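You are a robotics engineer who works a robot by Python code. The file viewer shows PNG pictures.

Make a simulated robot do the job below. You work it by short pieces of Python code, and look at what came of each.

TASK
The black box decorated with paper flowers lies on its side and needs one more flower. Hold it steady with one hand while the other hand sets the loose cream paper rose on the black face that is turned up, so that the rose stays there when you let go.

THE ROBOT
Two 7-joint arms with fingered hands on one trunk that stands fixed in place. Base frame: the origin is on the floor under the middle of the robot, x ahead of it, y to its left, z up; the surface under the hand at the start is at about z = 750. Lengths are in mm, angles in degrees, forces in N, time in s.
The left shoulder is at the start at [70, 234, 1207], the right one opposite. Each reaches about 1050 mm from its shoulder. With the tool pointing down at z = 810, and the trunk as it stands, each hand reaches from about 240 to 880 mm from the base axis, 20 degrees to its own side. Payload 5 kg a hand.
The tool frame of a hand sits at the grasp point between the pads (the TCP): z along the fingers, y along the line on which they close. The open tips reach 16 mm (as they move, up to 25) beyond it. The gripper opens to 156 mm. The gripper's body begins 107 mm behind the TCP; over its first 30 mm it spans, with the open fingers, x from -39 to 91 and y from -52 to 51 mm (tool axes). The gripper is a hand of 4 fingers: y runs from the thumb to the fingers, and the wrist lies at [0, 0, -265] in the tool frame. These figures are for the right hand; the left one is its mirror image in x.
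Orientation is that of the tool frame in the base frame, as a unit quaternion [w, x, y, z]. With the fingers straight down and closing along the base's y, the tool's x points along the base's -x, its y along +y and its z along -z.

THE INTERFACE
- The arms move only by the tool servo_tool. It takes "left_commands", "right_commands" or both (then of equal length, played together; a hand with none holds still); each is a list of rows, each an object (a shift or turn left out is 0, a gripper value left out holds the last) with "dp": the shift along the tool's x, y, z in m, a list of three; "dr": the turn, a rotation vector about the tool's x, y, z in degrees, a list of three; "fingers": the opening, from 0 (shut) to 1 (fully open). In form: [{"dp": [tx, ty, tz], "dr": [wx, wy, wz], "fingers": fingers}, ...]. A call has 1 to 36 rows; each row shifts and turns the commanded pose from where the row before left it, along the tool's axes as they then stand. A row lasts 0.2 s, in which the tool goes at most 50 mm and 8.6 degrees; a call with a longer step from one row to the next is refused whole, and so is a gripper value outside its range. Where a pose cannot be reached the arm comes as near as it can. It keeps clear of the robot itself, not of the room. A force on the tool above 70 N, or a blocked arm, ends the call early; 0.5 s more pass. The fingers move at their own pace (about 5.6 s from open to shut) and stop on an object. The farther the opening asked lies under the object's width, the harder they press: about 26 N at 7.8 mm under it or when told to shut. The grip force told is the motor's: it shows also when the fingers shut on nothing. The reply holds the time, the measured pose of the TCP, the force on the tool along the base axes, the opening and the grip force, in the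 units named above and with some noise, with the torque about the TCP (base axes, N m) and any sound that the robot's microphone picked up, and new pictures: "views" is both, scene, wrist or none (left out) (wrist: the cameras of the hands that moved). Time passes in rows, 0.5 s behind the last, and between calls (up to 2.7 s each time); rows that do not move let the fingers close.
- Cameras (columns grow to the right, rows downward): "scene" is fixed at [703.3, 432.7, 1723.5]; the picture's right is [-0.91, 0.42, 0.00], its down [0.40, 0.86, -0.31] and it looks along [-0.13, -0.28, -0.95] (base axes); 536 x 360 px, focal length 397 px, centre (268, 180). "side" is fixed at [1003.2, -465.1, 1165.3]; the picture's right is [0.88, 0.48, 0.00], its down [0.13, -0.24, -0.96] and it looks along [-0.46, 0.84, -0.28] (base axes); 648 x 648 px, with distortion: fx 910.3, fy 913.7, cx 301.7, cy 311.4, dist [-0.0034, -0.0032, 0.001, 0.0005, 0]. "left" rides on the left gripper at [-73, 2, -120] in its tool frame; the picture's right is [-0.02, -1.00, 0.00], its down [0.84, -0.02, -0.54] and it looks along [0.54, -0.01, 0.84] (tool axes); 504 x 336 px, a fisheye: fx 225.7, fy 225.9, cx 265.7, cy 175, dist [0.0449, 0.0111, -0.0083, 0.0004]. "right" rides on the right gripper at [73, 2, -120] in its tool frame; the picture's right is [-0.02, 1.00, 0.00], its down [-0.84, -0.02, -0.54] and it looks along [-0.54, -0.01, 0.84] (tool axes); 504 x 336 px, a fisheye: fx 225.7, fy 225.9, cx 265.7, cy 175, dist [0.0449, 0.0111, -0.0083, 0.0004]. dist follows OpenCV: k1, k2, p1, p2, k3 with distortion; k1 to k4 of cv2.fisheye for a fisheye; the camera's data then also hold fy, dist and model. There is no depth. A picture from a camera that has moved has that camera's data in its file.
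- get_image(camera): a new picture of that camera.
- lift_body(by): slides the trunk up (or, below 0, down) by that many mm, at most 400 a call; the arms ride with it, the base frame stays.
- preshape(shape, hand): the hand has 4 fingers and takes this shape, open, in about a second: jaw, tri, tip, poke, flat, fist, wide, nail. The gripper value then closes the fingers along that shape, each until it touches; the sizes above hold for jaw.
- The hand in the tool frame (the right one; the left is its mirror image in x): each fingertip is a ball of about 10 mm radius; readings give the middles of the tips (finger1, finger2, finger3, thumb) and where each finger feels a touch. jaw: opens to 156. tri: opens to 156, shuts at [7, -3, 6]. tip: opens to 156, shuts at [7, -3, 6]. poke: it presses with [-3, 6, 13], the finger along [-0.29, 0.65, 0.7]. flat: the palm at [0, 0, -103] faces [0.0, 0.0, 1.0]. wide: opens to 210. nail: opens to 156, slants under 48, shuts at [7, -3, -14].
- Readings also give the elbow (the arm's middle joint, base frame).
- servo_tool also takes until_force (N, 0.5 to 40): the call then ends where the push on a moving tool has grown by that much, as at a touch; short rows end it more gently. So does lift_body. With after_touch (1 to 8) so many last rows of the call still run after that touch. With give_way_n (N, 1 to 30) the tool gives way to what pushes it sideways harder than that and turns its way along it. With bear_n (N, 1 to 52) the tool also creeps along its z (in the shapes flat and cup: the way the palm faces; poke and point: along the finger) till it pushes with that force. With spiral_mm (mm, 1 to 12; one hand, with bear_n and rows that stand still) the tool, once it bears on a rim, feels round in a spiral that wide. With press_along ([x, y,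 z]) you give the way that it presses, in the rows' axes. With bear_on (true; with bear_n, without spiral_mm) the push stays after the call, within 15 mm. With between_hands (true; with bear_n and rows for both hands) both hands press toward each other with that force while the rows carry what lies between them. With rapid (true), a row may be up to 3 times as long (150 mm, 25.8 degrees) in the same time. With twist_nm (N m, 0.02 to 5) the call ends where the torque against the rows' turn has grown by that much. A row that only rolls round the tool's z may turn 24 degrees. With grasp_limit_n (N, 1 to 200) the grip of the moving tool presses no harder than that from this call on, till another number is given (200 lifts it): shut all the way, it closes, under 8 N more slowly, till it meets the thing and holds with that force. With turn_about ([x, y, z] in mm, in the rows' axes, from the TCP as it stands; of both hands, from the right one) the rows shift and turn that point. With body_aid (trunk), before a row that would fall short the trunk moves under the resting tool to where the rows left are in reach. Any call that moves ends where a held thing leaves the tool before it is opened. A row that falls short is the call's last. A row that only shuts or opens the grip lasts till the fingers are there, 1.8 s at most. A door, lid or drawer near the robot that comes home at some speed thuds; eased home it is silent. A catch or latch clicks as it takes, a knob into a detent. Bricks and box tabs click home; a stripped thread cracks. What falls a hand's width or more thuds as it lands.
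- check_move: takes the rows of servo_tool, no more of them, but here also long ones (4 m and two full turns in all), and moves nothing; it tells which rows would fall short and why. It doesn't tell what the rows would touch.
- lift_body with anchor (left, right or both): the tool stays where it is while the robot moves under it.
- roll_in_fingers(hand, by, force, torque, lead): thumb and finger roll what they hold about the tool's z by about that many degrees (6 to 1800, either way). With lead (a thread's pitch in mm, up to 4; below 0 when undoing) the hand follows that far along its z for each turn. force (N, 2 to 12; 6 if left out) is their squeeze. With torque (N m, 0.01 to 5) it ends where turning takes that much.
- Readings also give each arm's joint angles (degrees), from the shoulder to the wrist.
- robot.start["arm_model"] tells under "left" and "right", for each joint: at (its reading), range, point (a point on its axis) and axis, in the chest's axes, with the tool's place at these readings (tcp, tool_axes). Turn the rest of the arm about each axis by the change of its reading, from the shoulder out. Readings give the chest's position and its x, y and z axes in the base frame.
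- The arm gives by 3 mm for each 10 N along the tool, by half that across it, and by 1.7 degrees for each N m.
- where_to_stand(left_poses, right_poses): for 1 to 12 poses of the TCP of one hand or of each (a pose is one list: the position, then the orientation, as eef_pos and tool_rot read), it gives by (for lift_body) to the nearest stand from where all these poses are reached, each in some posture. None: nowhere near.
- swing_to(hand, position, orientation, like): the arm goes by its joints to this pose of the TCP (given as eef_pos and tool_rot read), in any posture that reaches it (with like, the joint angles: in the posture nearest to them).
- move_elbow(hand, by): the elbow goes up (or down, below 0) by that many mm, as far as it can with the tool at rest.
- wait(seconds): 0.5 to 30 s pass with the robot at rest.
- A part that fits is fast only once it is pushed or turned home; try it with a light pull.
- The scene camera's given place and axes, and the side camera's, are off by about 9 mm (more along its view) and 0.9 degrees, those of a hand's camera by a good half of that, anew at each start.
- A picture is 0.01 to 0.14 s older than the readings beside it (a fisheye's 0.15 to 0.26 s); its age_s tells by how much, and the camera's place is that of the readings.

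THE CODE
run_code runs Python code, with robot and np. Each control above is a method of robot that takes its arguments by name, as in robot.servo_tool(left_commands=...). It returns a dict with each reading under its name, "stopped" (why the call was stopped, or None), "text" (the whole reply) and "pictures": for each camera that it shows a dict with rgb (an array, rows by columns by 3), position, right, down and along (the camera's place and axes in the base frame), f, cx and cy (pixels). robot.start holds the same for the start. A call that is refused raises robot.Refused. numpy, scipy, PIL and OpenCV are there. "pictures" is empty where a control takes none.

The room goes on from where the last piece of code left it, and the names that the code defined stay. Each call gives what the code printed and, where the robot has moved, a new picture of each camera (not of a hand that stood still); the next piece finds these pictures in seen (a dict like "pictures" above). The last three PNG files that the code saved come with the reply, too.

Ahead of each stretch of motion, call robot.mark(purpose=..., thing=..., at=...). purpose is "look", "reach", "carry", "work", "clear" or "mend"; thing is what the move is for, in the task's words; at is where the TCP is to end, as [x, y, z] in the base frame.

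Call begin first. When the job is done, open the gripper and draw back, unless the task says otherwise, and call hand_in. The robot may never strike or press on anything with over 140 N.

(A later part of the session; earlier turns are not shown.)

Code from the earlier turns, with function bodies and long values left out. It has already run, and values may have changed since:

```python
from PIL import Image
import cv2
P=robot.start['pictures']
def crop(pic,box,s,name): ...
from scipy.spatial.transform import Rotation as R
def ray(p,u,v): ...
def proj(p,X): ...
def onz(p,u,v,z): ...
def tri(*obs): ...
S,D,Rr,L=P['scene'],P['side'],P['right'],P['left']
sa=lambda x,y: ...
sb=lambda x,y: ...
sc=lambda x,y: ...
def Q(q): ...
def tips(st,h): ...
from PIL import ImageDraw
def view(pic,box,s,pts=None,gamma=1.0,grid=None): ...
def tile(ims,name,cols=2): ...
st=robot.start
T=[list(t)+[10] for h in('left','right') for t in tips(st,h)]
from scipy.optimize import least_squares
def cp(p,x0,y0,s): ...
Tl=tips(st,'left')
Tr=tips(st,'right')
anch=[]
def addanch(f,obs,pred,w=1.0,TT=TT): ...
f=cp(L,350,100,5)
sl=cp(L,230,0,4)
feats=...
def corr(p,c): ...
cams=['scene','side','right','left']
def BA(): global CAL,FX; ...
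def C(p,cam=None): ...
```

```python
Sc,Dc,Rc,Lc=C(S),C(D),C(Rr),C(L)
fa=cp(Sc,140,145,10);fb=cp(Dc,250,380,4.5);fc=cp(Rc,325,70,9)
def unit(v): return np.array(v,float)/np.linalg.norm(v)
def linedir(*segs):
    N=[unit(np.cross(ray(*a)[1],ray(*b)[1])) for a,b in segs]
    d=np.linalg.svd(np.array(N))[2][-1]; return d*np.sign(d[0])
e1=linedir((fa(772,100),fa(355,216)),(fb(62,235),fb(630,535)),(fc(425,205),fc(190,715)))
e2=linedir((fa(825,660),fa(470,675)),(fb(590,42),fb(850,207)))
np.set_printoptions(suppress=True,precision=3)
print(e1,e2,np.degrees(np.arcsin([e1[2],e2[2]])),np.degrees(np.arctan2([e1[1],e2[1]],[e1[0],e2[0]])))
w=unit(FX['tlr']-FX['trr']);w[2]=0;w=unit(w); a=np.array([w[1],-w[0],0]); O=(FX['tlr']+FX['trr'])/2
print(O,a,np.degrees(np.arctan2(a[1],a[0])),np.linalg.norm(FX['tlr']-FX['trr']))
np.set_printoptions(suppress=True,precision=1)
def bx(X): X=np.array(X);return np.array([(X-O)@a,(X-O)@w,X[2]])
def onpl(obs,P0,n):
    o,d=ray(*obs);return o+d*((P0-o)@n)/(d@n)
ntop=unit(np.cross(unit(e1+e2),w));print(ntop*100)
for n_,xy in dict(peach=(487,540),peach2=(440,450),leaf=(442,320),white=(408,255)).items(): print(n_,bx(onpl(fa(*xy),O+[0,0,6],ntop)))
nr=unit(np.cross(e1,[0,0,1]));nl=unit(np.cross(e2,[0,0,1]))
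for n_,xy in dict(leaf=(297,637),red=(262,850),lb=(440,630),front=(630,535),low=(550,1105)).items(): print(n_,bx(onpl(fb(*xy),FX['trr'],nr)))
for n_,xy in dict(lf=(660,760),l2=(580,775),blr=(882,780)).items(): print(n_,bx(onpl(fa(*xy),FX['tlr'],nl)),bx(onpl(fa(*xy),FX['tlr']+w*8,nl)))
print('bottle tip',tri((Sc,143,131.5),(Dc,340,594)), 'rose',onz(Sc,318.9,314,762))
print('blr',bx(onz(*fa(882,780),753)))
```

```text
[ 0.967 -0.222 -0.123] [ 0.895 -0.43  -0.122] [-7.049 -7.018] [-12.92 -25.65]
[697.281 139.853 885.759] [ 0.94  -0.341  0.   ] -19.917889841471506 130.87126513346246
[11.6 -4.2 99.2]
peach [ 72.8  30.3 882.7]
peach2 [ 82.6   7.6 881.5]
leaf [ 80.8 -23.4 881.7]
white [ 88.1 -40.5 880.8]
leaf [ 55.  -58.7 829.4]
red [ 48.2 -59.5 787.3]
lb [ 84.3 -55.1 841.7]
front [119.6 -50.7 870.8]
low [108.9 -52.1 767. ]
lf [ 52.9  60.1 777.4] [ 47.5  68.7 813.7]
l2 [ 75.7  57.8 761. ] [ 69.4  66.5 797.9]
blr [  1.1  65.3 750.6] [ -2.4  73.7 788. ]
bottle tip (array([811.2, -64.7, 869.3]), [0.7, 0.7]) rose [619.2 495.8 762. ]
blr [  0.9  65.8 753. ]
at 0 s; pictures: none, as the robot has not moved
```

```python
from scipy.spatial.transform import Slerp
from math import comb
def pose(st,h): return np.array(st[h+'_eef_pos'],float),Q(st[h+'_tool_rot'])
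def bez(pts,t): n=len(pts)-1; return sum(comb(n,i)*(1-t)**(n-i)*t**i*np.array(p,float) for i,p in enumerate(pts))
def path(pts,R0,R1,n,rot_end=1.0):
    ts=np.linspace(0,1,400);B=np.array([bez(pts,t) for t in ts]);s=np.r_[0,np.cumsum(np.linalg.norm(np.diff(B,axis=0),axis=1))]+1e-9*ts
    sl_=Slerp([0,1],R.concatenate([R0,R1]));out=[]
    ease=lambda t:t*t*(3-2*t)
    for k in range(n+1):
        t=np.interp(ease(k/n)*s[-1],s,ts); out.append((bez(pts,t),sl_(ease(min(1,k/n/rot_end)))))
    return out
def rows(ps,fingers=None):
    o=[]
    for k,((p0,r0),(p1,r1)) in enumerate(zip(ps,ps[1:])):
        d={'dp':(r0.inv().apply(p1-p0)/1000).tolist(),'dr':np.degrees((r0.inv()*r1).as_rotvec()).tolist()}
        if fingers is not None: d['fingers']=float(fingers[k] if np.ndim(fingers) else fingers)
        o.append(d)
    return o
def frame(z,y):
    z=unit(z);y=unit(np.array(y)-z*(z@y));return R.from_matrix(np.stack([np.cross(y,z),y,z],1))
pit=np.radians(30);zr=a*np.cos(pit)-np.array([0,0,np.sin(pit)]);RG=frame(zr,w)
G=O+19*a;G[2]=831;PG=G-75*zr
p0,r0=pose(st,'right')
pr=path([p0,[630,50,1080],PG-100*zr,PG],r0,RG,18,.9)
def clear(ps):
    g=np.array([[x,y,z] for x in(-42,0,42) for y in(-97,-78,78,97) for z in (16,-20,-60)])
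    m=1e9
    for p,r in ps:
        for X in p+r.apply(g):
            b=bx(X);d=np.maximum(np.maximum([0,-66,750]-b,b-[170,66,895]),0);m=min(m,np.linalg.norm(d))
    return m
print(G,PG,clear(pr))
rr=rows(pr);print(max(np.linalg.norm(x['dp']) for x in rr),max(np.linalg.norm(x['dr']) for x in rr))
print(robot.check_move(right_commands=rr+rows(path([PG,G],RG,RG,6)))['text'])
ROSE=np.array([619,495.5,762.]);RL=frame([0,0,-1],np.array([0,1.,0]))
p0,r0=pose(st,'left')
SPOT=O+42*unit(e1+e2);RP=frame(-ntop,w)
pl=path([p0,[600,495,1020],ROSE+[0,0,90]],r0,RL,10)+path([ROSE+[0,0,90],ROSE+[0,0,6]],RL,RL,4)[1:]+path([ROSE+[0,0,6],ROSE+[0,0,230],SPOT+[0,60,150],SPOT+18*ntop],RL,RP,20)[1:]
print(SPOT);print(robot.check_move(left_commands=rows(pl))['text'])
```

```text
[715.1 133.4 831. ] [654.1 155.5 868.5] 16.450485523842243
0.031826275794148165 5.814874070528466
every row is in reach
right fingertips at the last pose, as now bent (base frame): [[739.0, 218.0, 809.0], [759.0, 210.0, 848.0], [700.0, 46.0, 847.0], [679.0, 54.0, 809.0]]
[736.6 126.1 880.6]
left hand would fall short: row 28, 29, 30, 31, 32, 33 (row 28: joint 1, 2 at its end (1 is at the shoulder); short by 18.0 mm and 1.0 degrees; another posture of the arm reaches the last pose; with body_aid the robot looks for a place from which the rows are in reach)
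left fingertips at the last pose, as now bent (base frame): [[789.0, 201.0, 890.0], [748.0, 216.0, 895.0], [688.0, 50.0, 895.0], [729.0, 35.0, 889.0]]
at 0 s; pictures: scene, side
```

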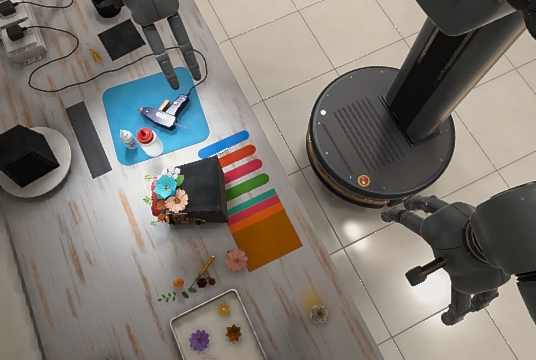

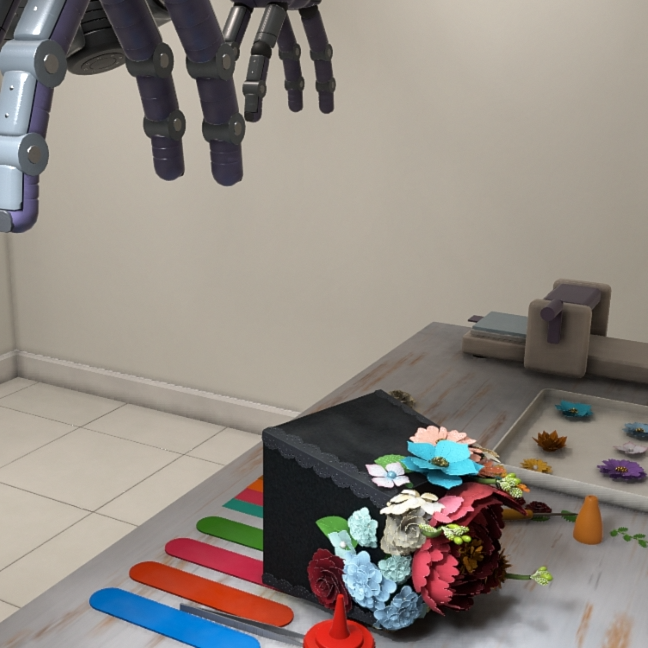

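```python
AM=robot.start['arm_model'];CH=np.array(st['chest position'],float)
def fk(h,q):
    m=AM[h];Rm=np.eye(3);t=np.zeros(3);pts=[]
    for i in range(7):
        p=np.array(m['point'][i]);pts.append(Rm@p+t+CH)
        Ri=R.from_rotvec(unit(m['axis'][i])*np.radians(q[i]-m['at'][i])).as_matrix()
        t=t+Rm@(p-Ri@p);Rm=Rm@Ri
    return Rm@np.array(m['tcp'])+t+CH,R.from_matrix(Rm@np.array(m['tool_axes']).T),np.array(pts)
def ik(h,p,r,q0,ez=None):
    lo,hi=np.array(AM[h]['range']).T
    def f(q):
        P_,R_,pts=fk(h,q)
        return np.r_[P_-p,300*(R_*r.inv()).as_rotvec(),.003*(q-q0),[] if ez is None else [.05*(pts[3][2]-ez)]]
    s=least_squares(f,np.clip(q0,lo+.1,hi-.1),bounds=(lo,hi));return s.x,np.linalg.norm(s.fun[:6])
q0=np.array(st['left_joint angles'])
for ez in (1170,1140,1110):
    q,e=ik('left',ROSE+[0,0,100],RL,np.array([50,50,-40,70,-80,90,-40.]),ez);print(ez,q,round(e,2),fk('left',q)[2][3])
    for t in (.25,.5,.75):
        P_,R_,pts=fk('left',q0+(q-q0)*t);print('   ',P_,R_.apply([0,0,100]),pts[3])
    q2,e=ik('left',SPOT+18*ntop,RP,q,ez);print('  place',q2,round(e,2),fk('left',q2)[2][3])
q,e=ik('right',G,RG,np.array(st['right_joint angles']));print('right',q,e,fk('right',q)[2][3:6])
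p0,r0=pose(st,'left')
for mid in ([470,485,900],[530,488,980]):
    pl=path([p0,mid,ROSE+[0,0,90]],r0,RL,10)+path([ROSE+[0,0,90],ROSE+[0,0,6]],RL,RL,4)[1:]+path([ROSE+[0,0,6],ROSE+[0,0,230],SPOT+[0,60,150],SPOT+18*ntop],RL,RP,20)[1:]
    print(mid,robot.check_move(left_commands=rows(pl))['text'])
```

```text
1170 [ 70.2  72.3 -75.4  76.7 -94.8  84.5 -86.2] 0.0 [ 201.9  558.5 1169.9]
    [ 498.3  484.1 1033.6] [ -0.1 -10.4 -99.5] [ 102.5  581.7 1162.2]
    [543.  475.5 964.5] [ -0.6 -15.  -98.9] [ 132.2  575.4 1147.5]
    [584.3 470.5 904. ] [ -1.  -11.9 -99.3] [ 168.4  567.1 1149. ]
  place [ 82.7  21.8 -82.2  48.5 -97.6  96.3 -83.5] 0.0 [ 406.5  333.5 1170. ]
1140 [  54.5   70.1  -54.5   76.8 -101.5   89.1  -86.8] 0.0 [ 199.3  554.6 1140. ]
    [ 494.2  496.3 1037.8] [  0.6  -8.4 -99.6] [  98.3  581.7 1159.6]
    [536.5 496.8 969.9] [  0.4 -12.2 -99.3] [ 124.5  575.1 1139. ]
    [578.8 490.3 908.2] [ -0.2  -9.8 -99.5] [ 160.3  565.7 1131.1]
  place [  76.3   20.5  -67.7   49.1 -110.4  101.4  -84.6] 0.0 [ 403.4  327.9 1140. ]
1110 [  43.2   66.4  -37.8   77.1 -108.3   93.6  -88. ] 0.0 [ 198.2  547.2 1110. ]
    [ 490.2  506.9 1040.6] [  1.2  -6.8 -99.8] [  94.5  581.3 1154.9]
    [530.1 514.2 973.2] [  1.1 -10.1 -99.5] [ 118.5  573.4 1127.6]
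    [573.6 505.8 910.4] [  0.3  -8.3 -99.7] [ 154.8  561.8 1111.1]
  place [  70.    17.8  -52.9   50.1 -124.2  106.4  -86.8] 0.0 [ 399.   316.1 1110. ]
right [  68.5   -1.8 -108.    75.9   15.   -91.3   25.2] 0.00025700268216010357 [[ 392.3 -191.5 1070.4]
 [ 435.2  -72.4 1012.7]
 [ 499.7  211.5  963.3]]
[470, 485, 900] left hand would fall short: row 28, 29, 30, 31, 32, 33 (row 28: joint 1, 2 at its end (1 is at the shoulder); short by 18.0 mm and 1.0 degrees; another posture of the arm reaches the last pose; with body_aid the robot looks for a place from which the rows are in reach)
left fingertips at the last pose, as now bent (base frame): [[789.0, 201.0, 889.0], [748.0, 216.0, 895.0], [688.0, 50.0, 894.0], [729.0, 35.0, 889.0]]
[530, 488, 980] left hand would fall short: row 28, 29, 30, 31, 32, 33 (row 28: joint 1, 2 at its end (1 is at the shoulder); short by 18.0 mm and 1.0 degrees; another posture of the arm reaches the last pose; with body_aid the robot looks for a place from which the rows are in reach)
left fingertips at the last pose, as now bent (base frame): [[789.0, 201.0, 890.0], [748.0, 216.0, 895.0], [688.0, 50.0, 894.0], [729.0, 36.0, 889.0]]
at 0 s; pictures: scene, side
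```

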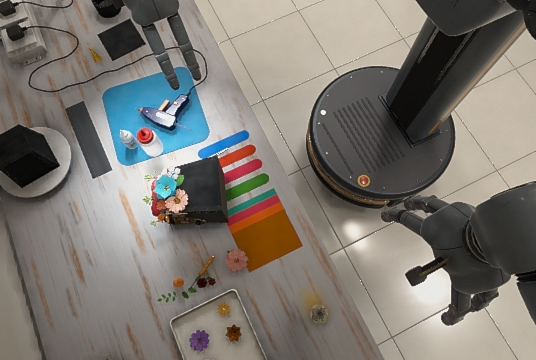

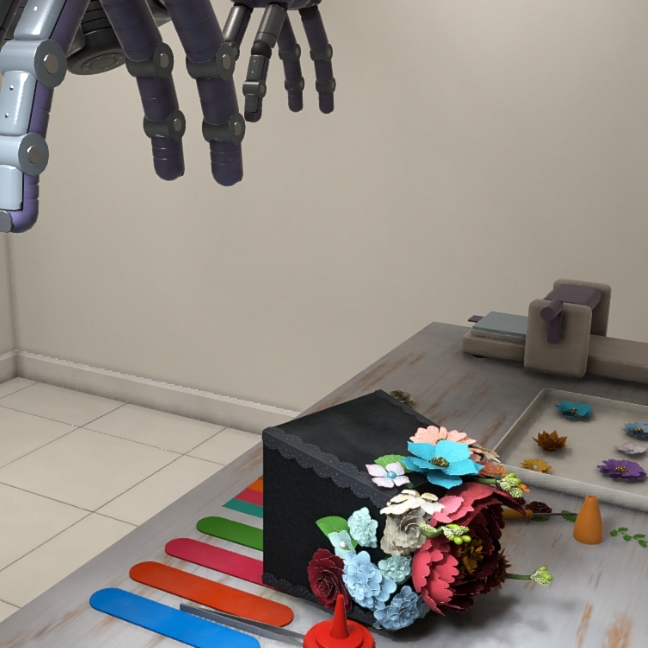

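```python
robot.mark(purpose='reach',thing='the black box',at=G.round().tolist())
st=robot.servo_tool(right_commands=rr)
print(st['text'])
```

```text
t: 4.0
left_eef_pos: [455.1, 480.4, 1100.7]
left_tool_rot: [-0.001, 0.0, 1.0, -0.001]
left_wrist_force: [-0.2, 0.3, 0.7]
left_ft_torque: [0.0, 0.0, 0.0]
left_gripper_width: 156.1
left_gripper_force: 0.0
left_shape: jaw
left_fingertips: [[-22.6, 87.6, 5.4], [21.8, 87.7, 5.7], [22.1, -87.8, 6.3], [-21.9, -87.8, 6.2]]
left_joint angles: [-22.3, 83.7, 46.9, 104.4, -89.7, 115.1, -79.2]
left_elbow: [84.2, 584.4, 1183.7]
right_eef_pos: [653.5, 156.4, 868.4]
right_tool_rot: [0.493, 0.15, 0.852, -0.089]
right_wrist_force: [0.1, -0.6, 0.2]
right_ft_torque: [0.01, 0.01, 0.03]
right_gripper_width: 155.9
right_gripper_force: 0.1
right_shape: jaw
right_fingertips: [[22.5, 86.0, 5.2], [-21.0, 86.9, 5.4], [-22.1, -86.8, 6.2], [21.8, -86.7, 6.3]]
right_joint angles: [80.5, -4.9, -115.8, 87.5, 29.3, -98.3, 35.0]
right_elbow: [412.5, -174.9, 1136.5]
right joints allow a turn about the tool's z of: [170.0, -180.0]
trunk travel left (down, up): [-593.0, 347.0]
chest position: [0.5, 0.2, 1208.2]
chest axes: [[1.0, 0.0, -0.0002], [0.0, 1.0, -0.0004], [0.0002, 0.0004, 1.0]]
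at 4 s; pictures: scene, right, side
```

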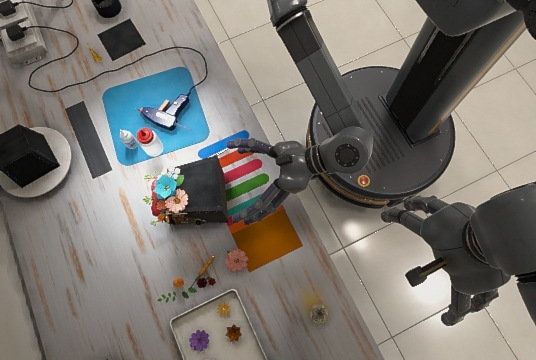

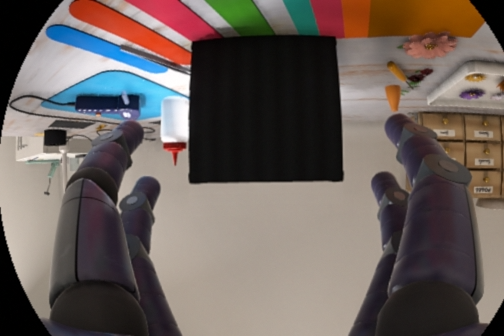

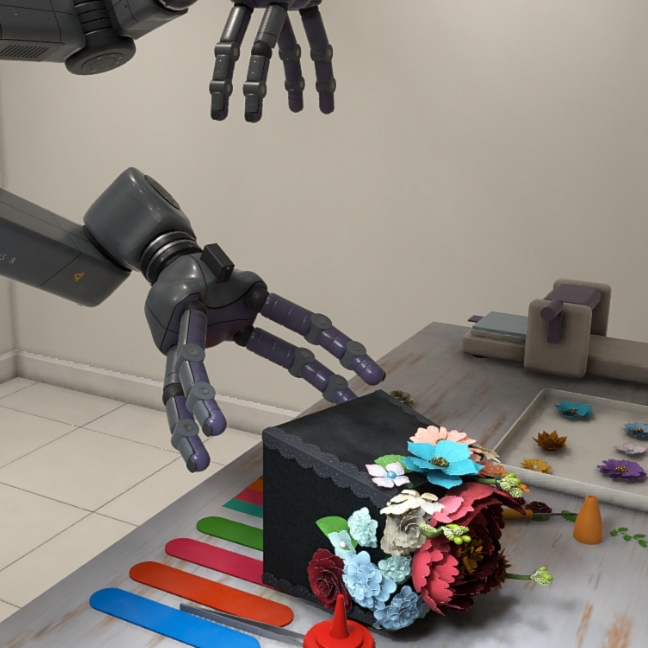

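```python
R2=C(seen['right'],'right');R2raw=seen['right']
for uv in [(189,182.5),(343,180.5),(191.5,40),(335.5,37)]: print(bx(onpl((R2,*uv),O,a)))
view(R2,(160,20,380,200),5,[FX['trr'],FX['tlr'],FX['brr']],.7).save('a.png')
print([bx(t) for t in tips(st,'right')])
```

```text
[  0.  -64.1 884.3]
[  0.   67.2 884.9]
[ -0.  -64.3 753.6]
[  0.   67.7 754.1]
[array([-53.2,  86.6, 846. ]), array([-31.4,  87.6, 883.6]), array([-30.7, -86.1, 884.8]), array([-52.5, -86.1, 846.7])]
at 4 s; pictures: a.png
```

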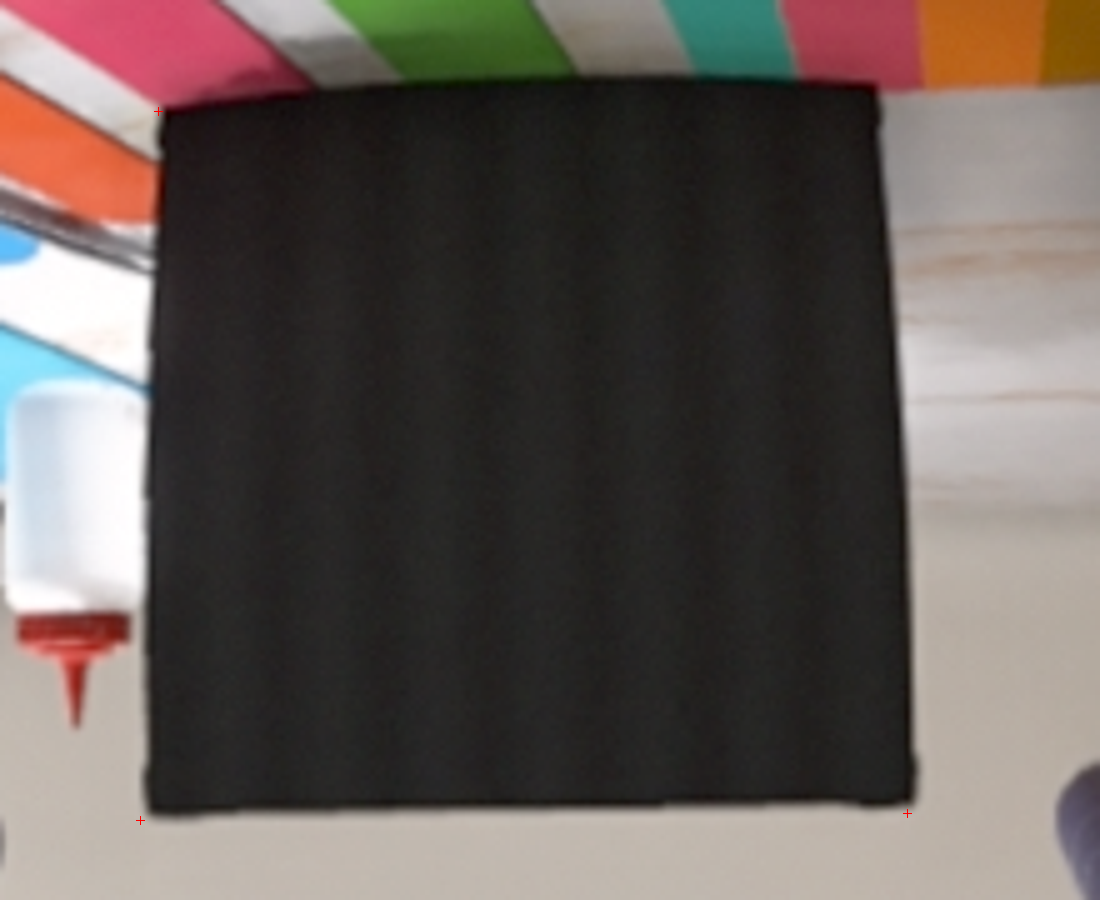

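```python
G=G+1.2*w-1*a
robot.mark(purpose='reach',thing='the black box',at=G.round().tolist())
p0,r0=pose(st,'right')
cmd=rows(path([PG,G],RG,RG,7),[1,1,1,1,1,.96,.92])+[{'fingers':0.0}]*2
st=robot.servo_tool(right_commands=cmd,grasp_limit_n=6)
def show(st,h):
    print('\n'.join(l for l in st['text'].split('\n') if not l.startswith(('chest axes','trunk', 'left' if h=='right' else 'right' if h=='left' else '###'))),st['stopped'])
show(st,'right');print([bx(t) for t in tips(st,'right')])
```

```text
t: 7.9
right_eef_pos: [714.0, 135.1, 831.3]
right_tool_rot: [0.493, 0.15, 0.852, -0.088]
right_wrist_force: [0.9, -0.1, 0.2]
right_mean force: [-0.08, 0.31, 0.42]
right_ft_torque: [0.02, 0.02, 0.02]
right_gripper_width: 132.1
right_gripper_force: 6.2
right_shape: jaw
right_fingertips: [[22.4, 72.3, 6.4], [-22.1, 73.4, 8.5], [-22.0, -74.7, 8.0], [22.9, -72.9, 7.4]]
right_touch: [[23.4, 63.7, 6.4], [-22.5, 65.3, -33.9], [-22.8, -67.3, -32.0], [21.6, -65.9, -2.0]]
right_joint angles: [78.9, -4.6, -118.9, 78.1, 28.1, -88.8, 33.6]
right_elbow: [408.3, -176.1, 1124.9]
right joints allow a turn about the tool's z of: [170.0, -180.0]
chest position: [0.4, 0.1, 1208.4] None
[array([ 11.9,  73.5, 808.5]), array([ 35.9,  74.6, 846.1]), array([ 35.1, -73.5, 846.5]), array([ 12.2, -71.7, 807.9])]
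at 8 s; pictures: scene, right, side
```

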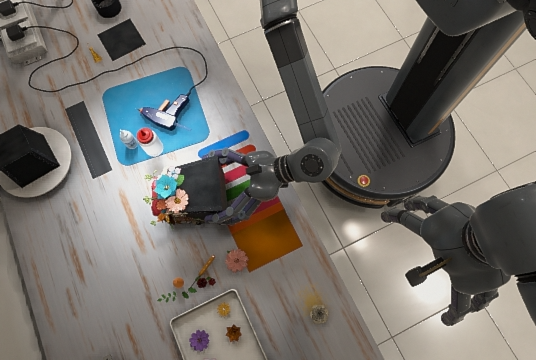

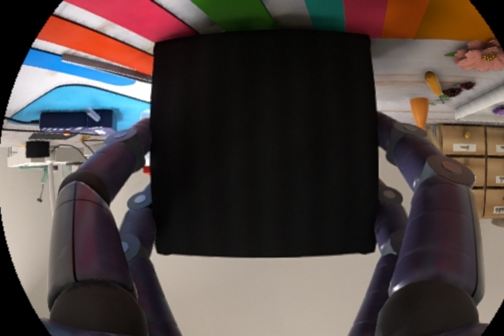

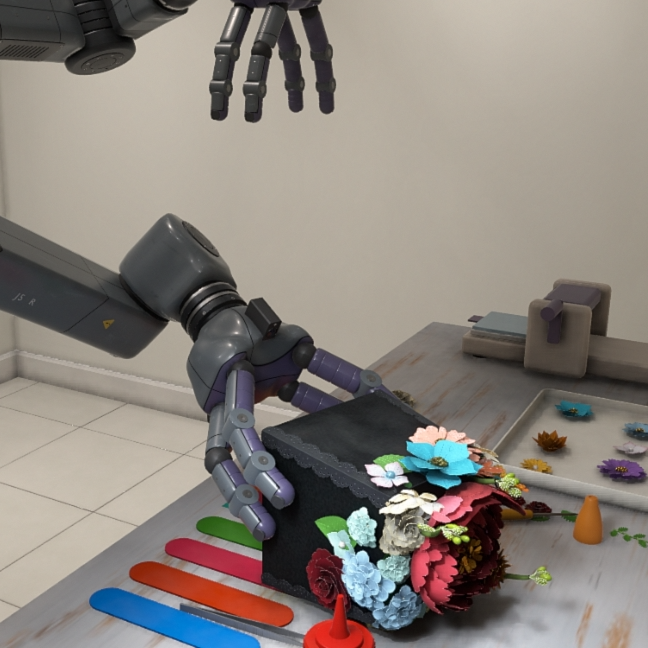

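```python
robot.mark(purpose='reach',thing='the loose cream paper rose',at=[619,495,768])
st=robot.preshape(shape='tri',hand='left')
print(st['left_fingertips'])
def quat(r): x,y,z,w_=r.as_quat(); return [float(w_),float(x),float(y),float(z)]
st=robot.swing_to(hand='left',position=(ROSE+[-3,0,130]).tolist(),orientation=quat(RL),like=[72,72,-76,77,-93,87,-86])
show(st,'both')
```

```text
[[-22.6, 87.6, 5.4], [21.8, 87.7, 5.7], [22.1, -87.8, 6.3], [-21.9, -87.8, 6.2]]
t: 14.1
left_eef_pos: [617.1, 495.4, 892.1]
left_tool_rot: [0.0, 0.003, 1.0, -0.002]
left_wrist_force: [0.2, 0.0, -0.2]
left_ft_torque: [0.02, 0.01, -0.02]
left_gripper_width: 156.1
left_gripper_force: 0.1
left_shape: tri
left_fingertips: [[-22.6, 87.6, 5.4], [21.8, 87.7, 5.7], [22.1, -87.8, 6.3], [-21.9, -87.8, 6.2]]
left_joint angles: [71.2, 73.3, -72.7, 78.1, -94.8, 88.1, -86.2]
left_elbow: [196.5, 562.2, 1175.7]
right_eef_pos: [714.0, 135.0, 831.3]
right_tool_rot: [0.493, 0.15, 0.853, -0.088]
right_wrist_force: [-0.3, 0.2, 0.1]
right_ft_torque: [0.01, -0.01, -0.01]
right_gripper_width: 132.0
right_gripper_force: 6.4
right_shape: jaw
right_fingertips: [[22.4, 72.3, 6.4], [-22.1, 73.4, 8.5], [-22.0, -74.7, 8.0], [21.9, -74.6, 7.2]]
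right_touch: [[21.7, 63.4, 6.3], [-23.3, 64.8, -34.2], [-22.7, -67.5, -31.7], [21.9, -66.3, -2.0]]
right_joint angles: [79.0, -4.6, -118.9, 78.2, 28.1, -88.9, 33.5]
right_elbow: [407.5, -177.3, 1124.0]
chest position: [-0.4, -0.6, 1206.2] None
at 14 s; pictures: scene, left, side
```

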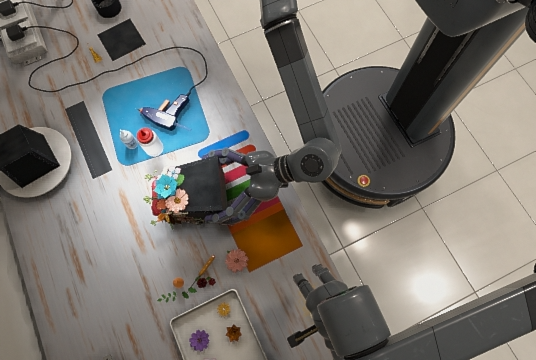

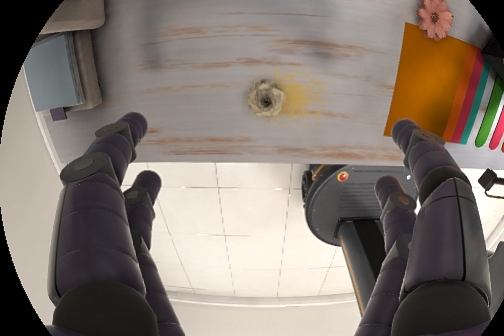

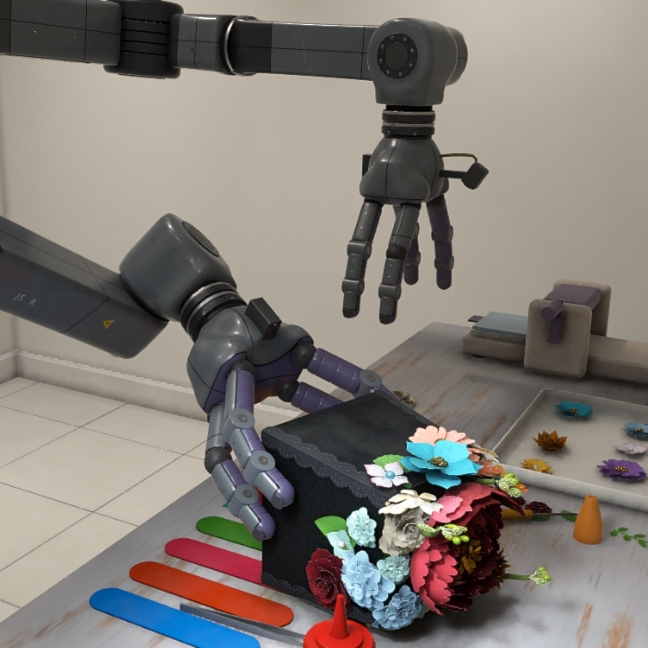

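```python
g=robot.get_image(camera='left');L2raw=g['pictures']['left'];L2=C(L2raw,'left')
view(L2,(230,62,302,134),14,[list(ROSE)+[22]],.8).save('a.png')
print(onz(L2,383.7,135.5,751),FX['p1'],onz(L2,404.7,23,751),FX['p2'])
```

```text
[579.  339.7 751. ] [578.  337.3 751.2] [725.2 340.5 751. ] [723.4 336.8 752.5]
at 14 s; pictures: a.png
```

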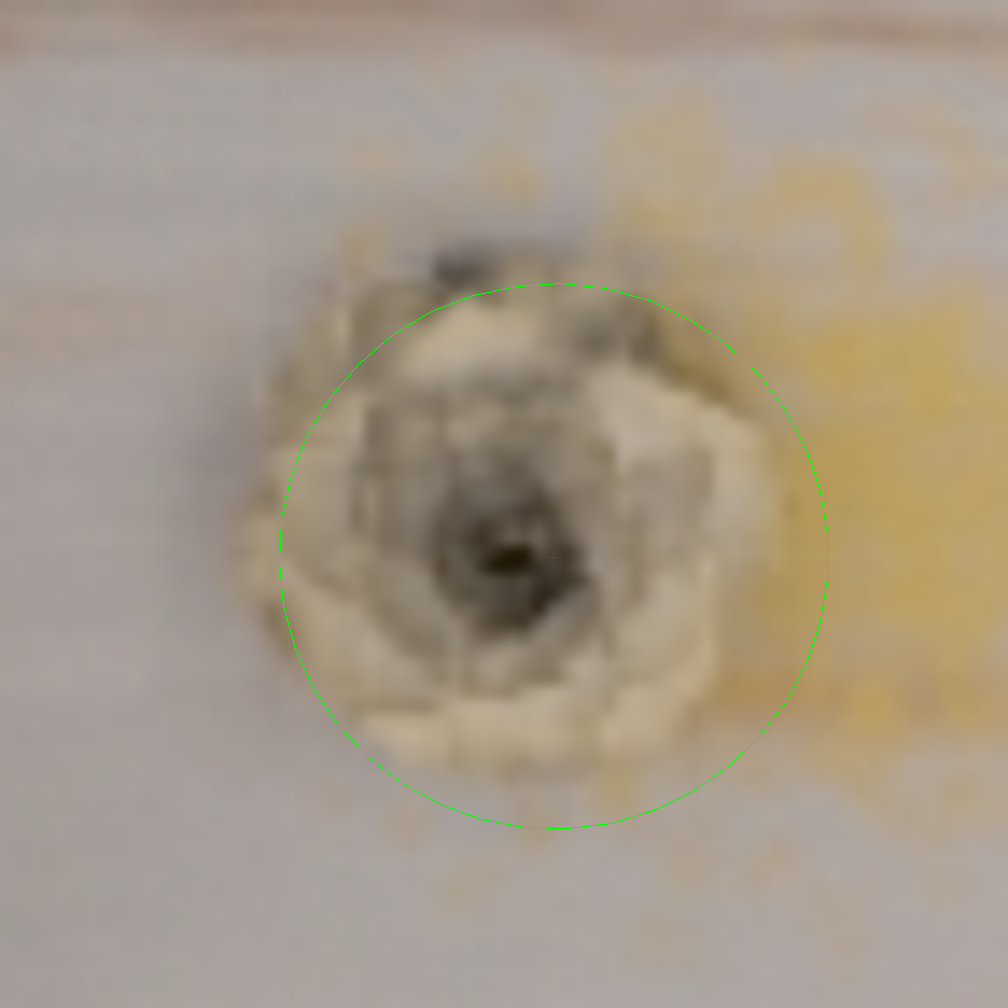

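```python
fl=cp(L2,230,62,14);print(onz(*fl(510,510),758),onz(*fl(508,558),770))
p0,r0=pose(st,'left')
st=robot.servo_tool(left_commands=rows(path([p0,[618,501,806]],r0,RL,12),0.5))
show(st,'left');print(tips(st,'left'))
```

```text
[621.9 499.  758. ] [621.  499.2 770. ]
t: 17.0
left_eef_pos: [615.5, 502.7, 804.7]
left_tool_rot: [0.0, -0.001, 1.0, 0.0]
left_wrist_force: [-0.6, 0.4, -0.2]
left_ft_torque: [0.02, 0.01, -0.01]
left_gripper_width: 77.0
left_gripper_force: 0.1
left_shape: tri
left_fingertips: [[-21.1, 47.8, 6.2], [22.0, 47.5, 5.3], [21.7, -48.0, 5.5], [-22.3, -47.9, 5.9]]
left_joint angles: [64.5, 71.0, -74.7, 74.2, -95.5, 79.2, -87.2]
left_elbow: [203.7, 554.2, 1151.5]
left joints allow a turn about the tool's z of: [80.0, -260.0]
chest position: [-0.4, -0.8, 1206.2] None
[[636.5 550.5 798.5]
 [593.4 550.2 799.4]
 [593.9 454.7 799.2]
 [637.9 454.8 798.8]]
at 17 s; pictures: scene, left, side
```

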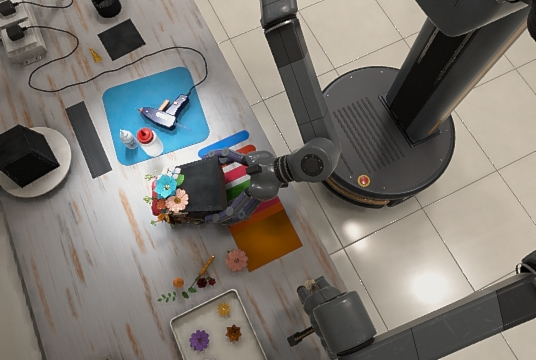

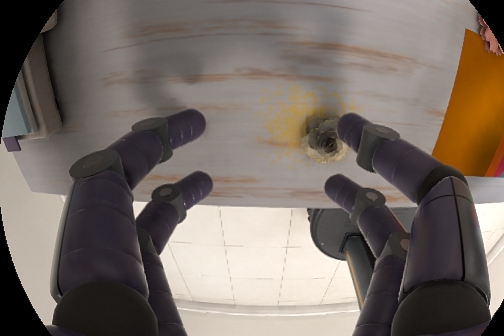

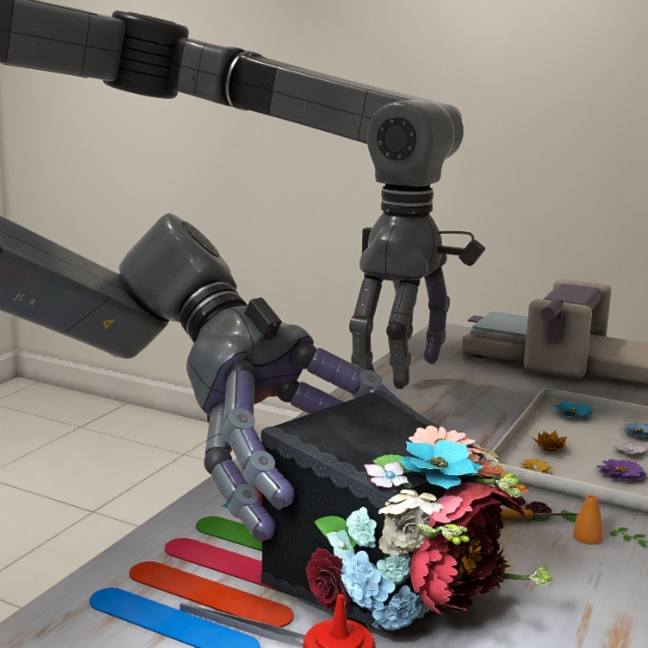

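```python
L3a=C(seen['left'],'left')
g=robot.get_image(camera='left');L3=C(g['pictures']['left'],'left');print(g['text'][:200])
S3=C(robot.get_image(camera='scene')['pictures']['scene'],'scene')
tile([view(L3a,(280,95,370,185),8,None,.7),view(L3,(280,95,370,185),8,None,.7)],'a.png')
tile([view(Sc,(130,130,360,360),3.5),view(S3,(130,130,360,360),3.5)],'b.png')
print(onz(L3a,324,139,759))
```

```text
taken
[613.5 457.6 759. ]
at 17 s; pictures: a.png, b.png
```

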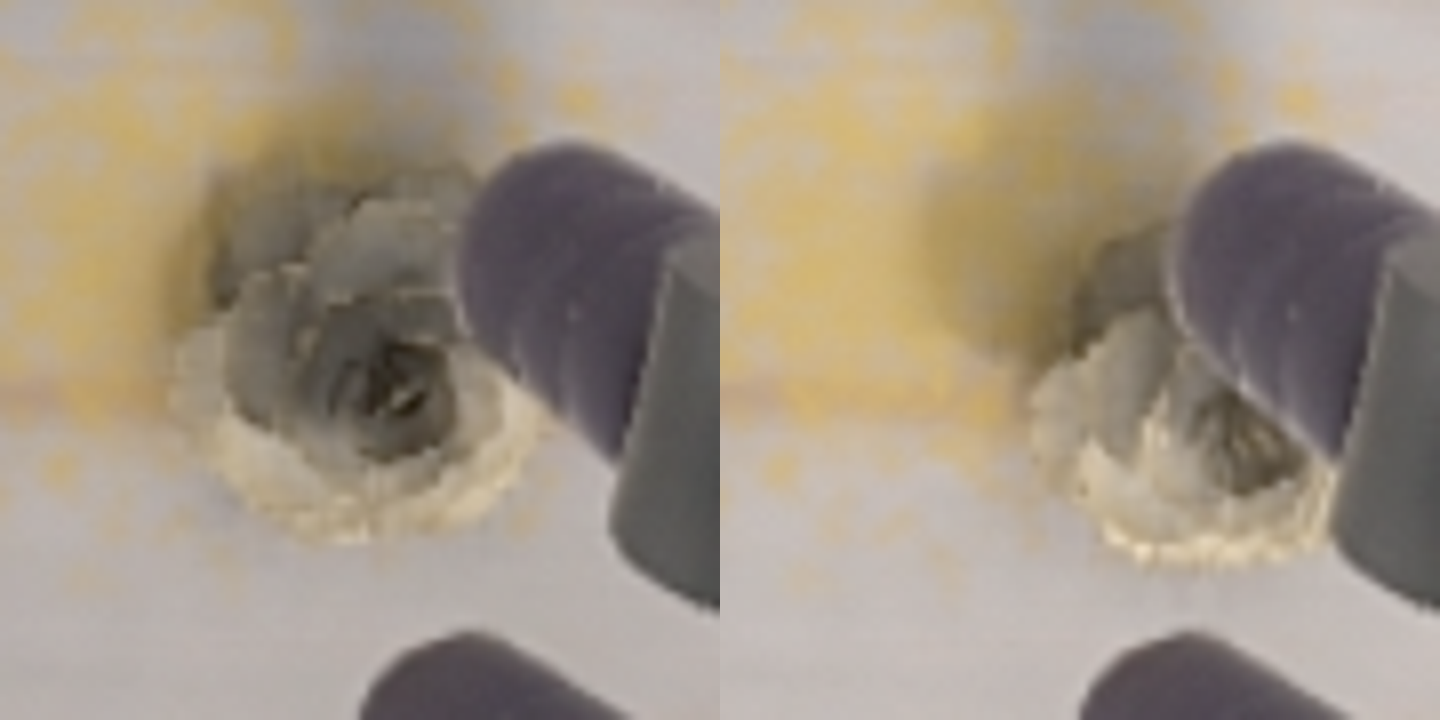

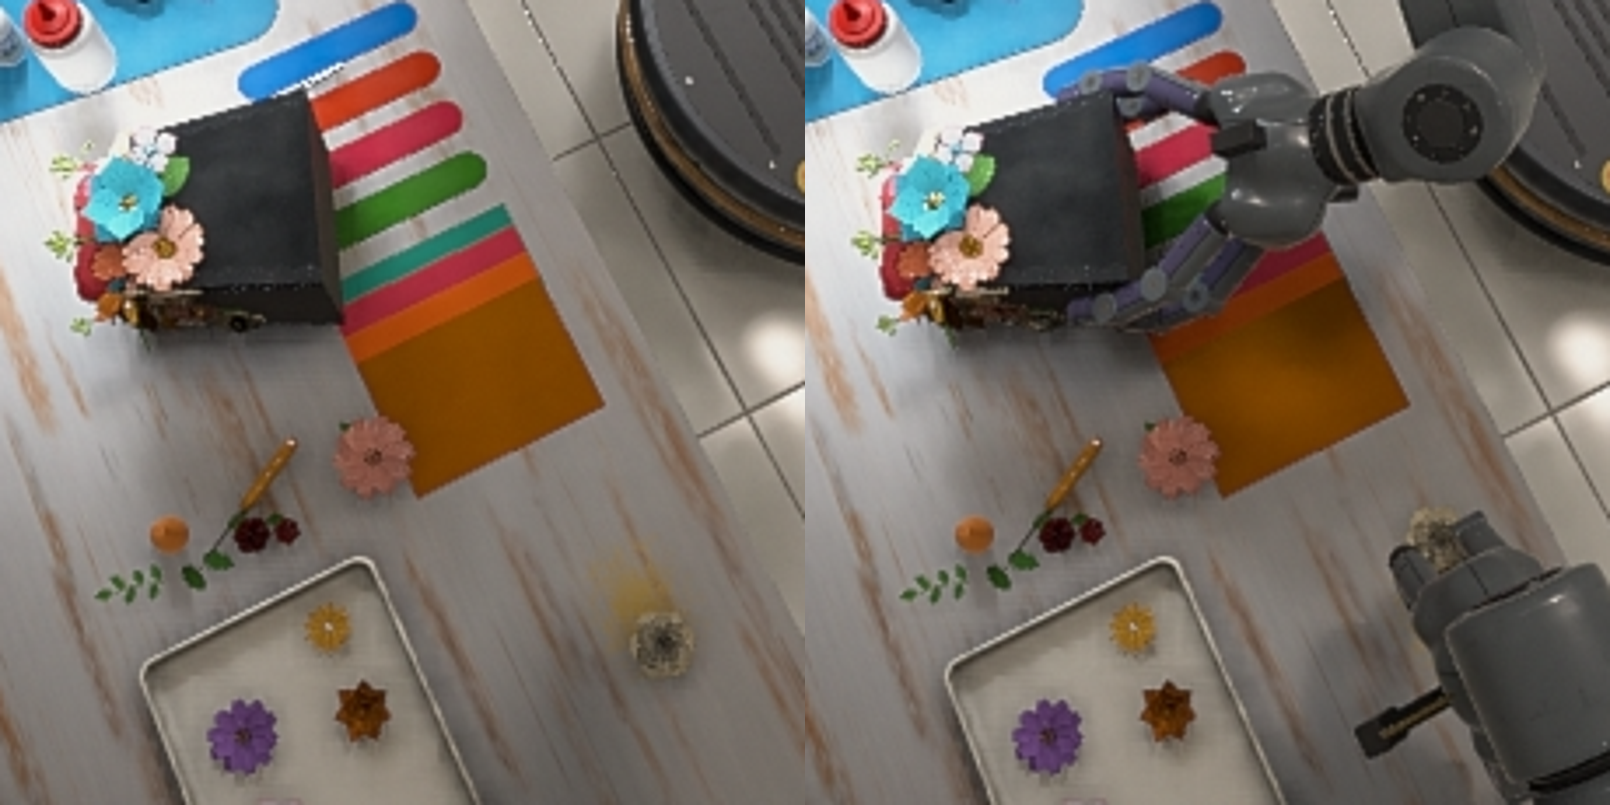

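```python
st=robot.wait(seconds=1.0)
L4=C(robot.get_image(camera='left')['pictures']['left'],'left')
S4=C(robot.get_image(camera='scene')['pictures']['scene'],'scene')
tile([view(L3,(295,100,385,190),8,None,.7),view(L4,(295,100,385,190),8,None,.7)],'a.png')
view(S4,(285,260,335,310),16,None,.7).save('b.png')
show(st,'left')
```

```text
t: 18.1
left_eef_pos: [615.6, 502.6, 804.7]
left_tool_rot: [0.0, -0.001, 1.0, 0.0]
left_wrist_force: [0.3, 0.1, -0.5]
left_mean force: [-0.12, -0.23, 0.15]
left_ft_torque: [-0.02, 0.01, -0.01]
left_gripper_width: 77.0
left_gripper_force: 0.0
left_shape: tri
left_fingertips: [[-21.1, 47.8, 6.2], [22.0, 47.5, 5.3], [21.7, -48.0, 5.5], [-22.3, -47.9, 5.9]]
left_joint angles: [64.5, 71.0, -74.7, 74.3, -95.5, 79.2, -87.2]
left_elbow: [203.7, 554.2, 1151.5]
chest position: [-0.4, -0.7, 1206.2] None
at 18 s; pictures: scene, side, a.png, b.png
```

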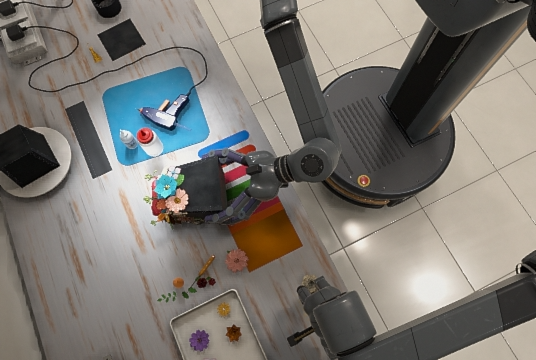

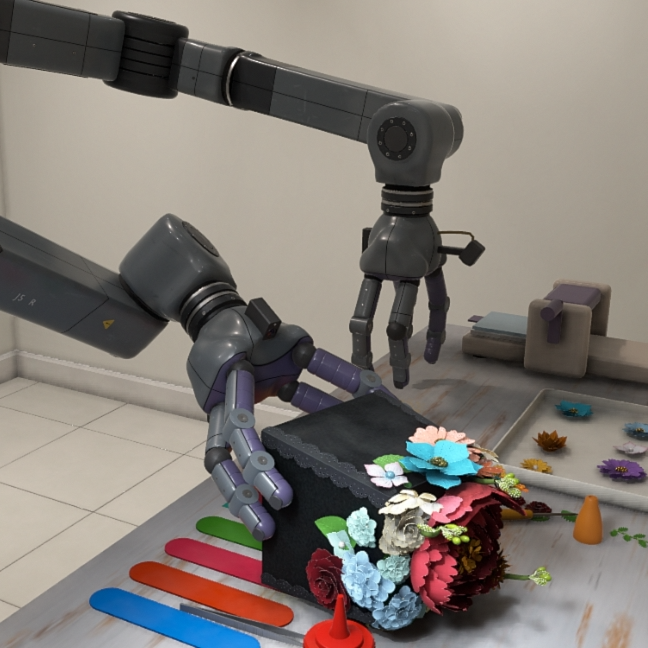

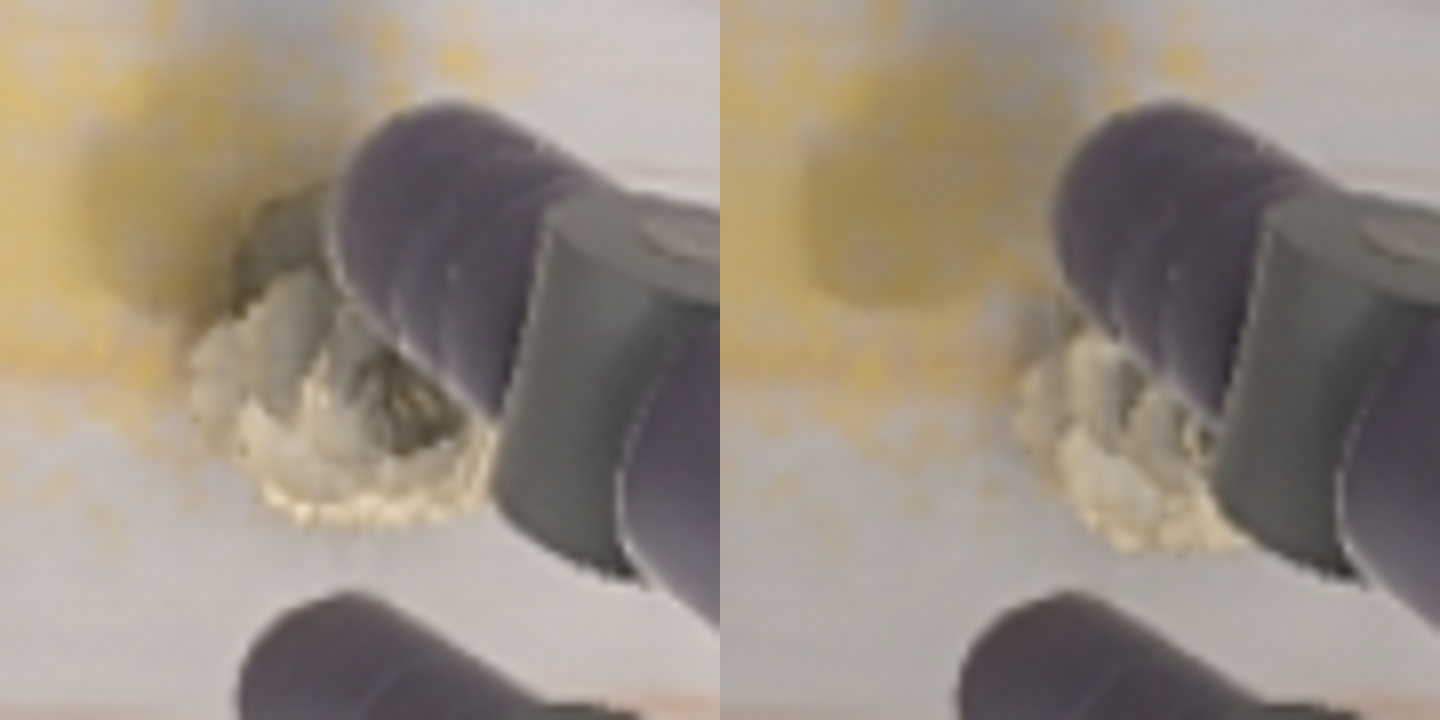

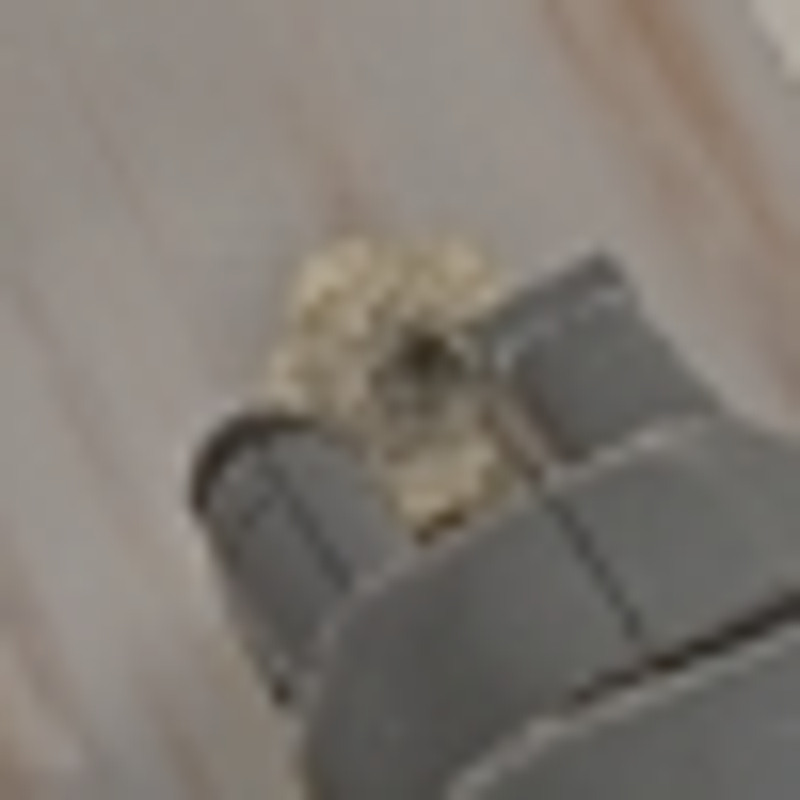

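```python
L5=C(robot.get_image(camera='left')['pictures']['left'],'left')
tile([view(L4,(295,100,385,190),8,None,.7),view(L5,(295,100,385,190),8,None,.7)],'a.png')
fs=cp(S4,285,260,16);print(onz(*fs(412,378),760),onz(*fs(425,358),768),onz(*cp(Sc,295,290,16)(400,372),768))
```

```text
[604.2 425.2 760. ] [601.9 423.6 768. ] [617.2 493.6 768. ]
at 18 s; pictures: a.png
```

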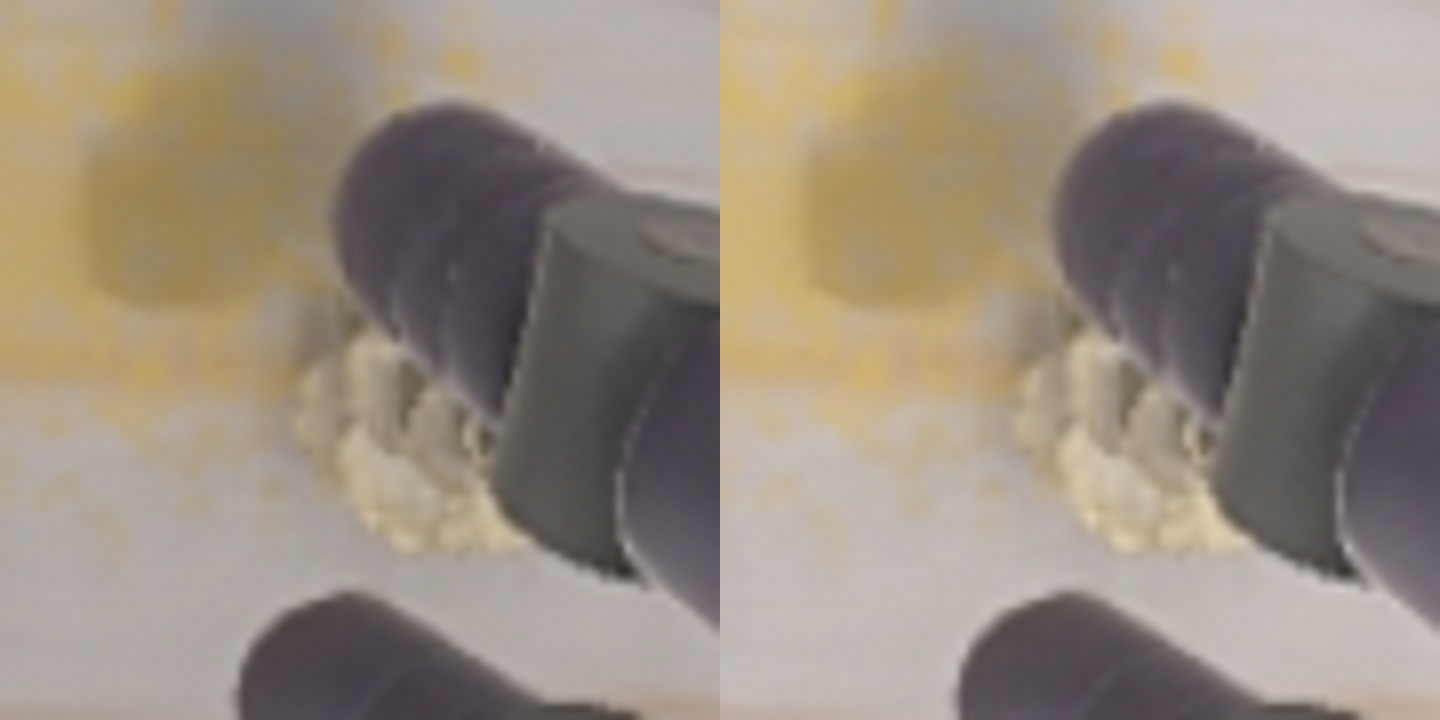

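```python
robot.mark(purpose='reach',thing='the loose cream paper rose',at=[606,429,768])
p0,r0=pose(st,'left')
st=robot.servo_tool(left_commands=rows(path([p0,[610,460,807],[606.5,432,805],[606.5,429,796]],r0,RL,7),0.36))
show(st,'left');print(tips(st,'left'))
L6=C(robot.get_image(camera='left')['pictures']['left'],'left')
view(L6,(195,90,335,215),8,[[606.5,429,759,21.5]]+[list(t)+[9] for t in tips(st,'left')],.7).save('a.png')
```

```text
t: 19.9
left_eef_pos: [608.0, 428.9, 795.8]
left_tool_rot: [0.0, -0.001, 1.0, 0.001]
left_wrist_force: [0.5, 0.1, -0.4]
left_ft_torque: [-0.01, -0.04, -0.01]
left_gripper_width: 56.2
left_gripper_force: 0.1
left_shape: tri
left_fingertips: [[-22.1, 37.0, 5.9], [21.5, 36.7, 5.5], [21.7, -36.4, 5.8], [-22.0, -38.5, 6.8]]
left_joint angles: [64.7, 69.3, -76.6, 82.1, -97.4, 78.5, -77.3]
left_elbow: [208.8, 553.0, 1147.8]
left joints allow a turn about the tool's z of: [90.0, -250.0]
chest position: [-0.9, 0.8, 1207.7] None
[[630.  466.  790. ]
 [586.4 465.6 790.4]
 [586.4 392.5 789.9]
 [630.1 390.5 788.9]]
at 20 s; pictures: scene, left, side, a.png
```

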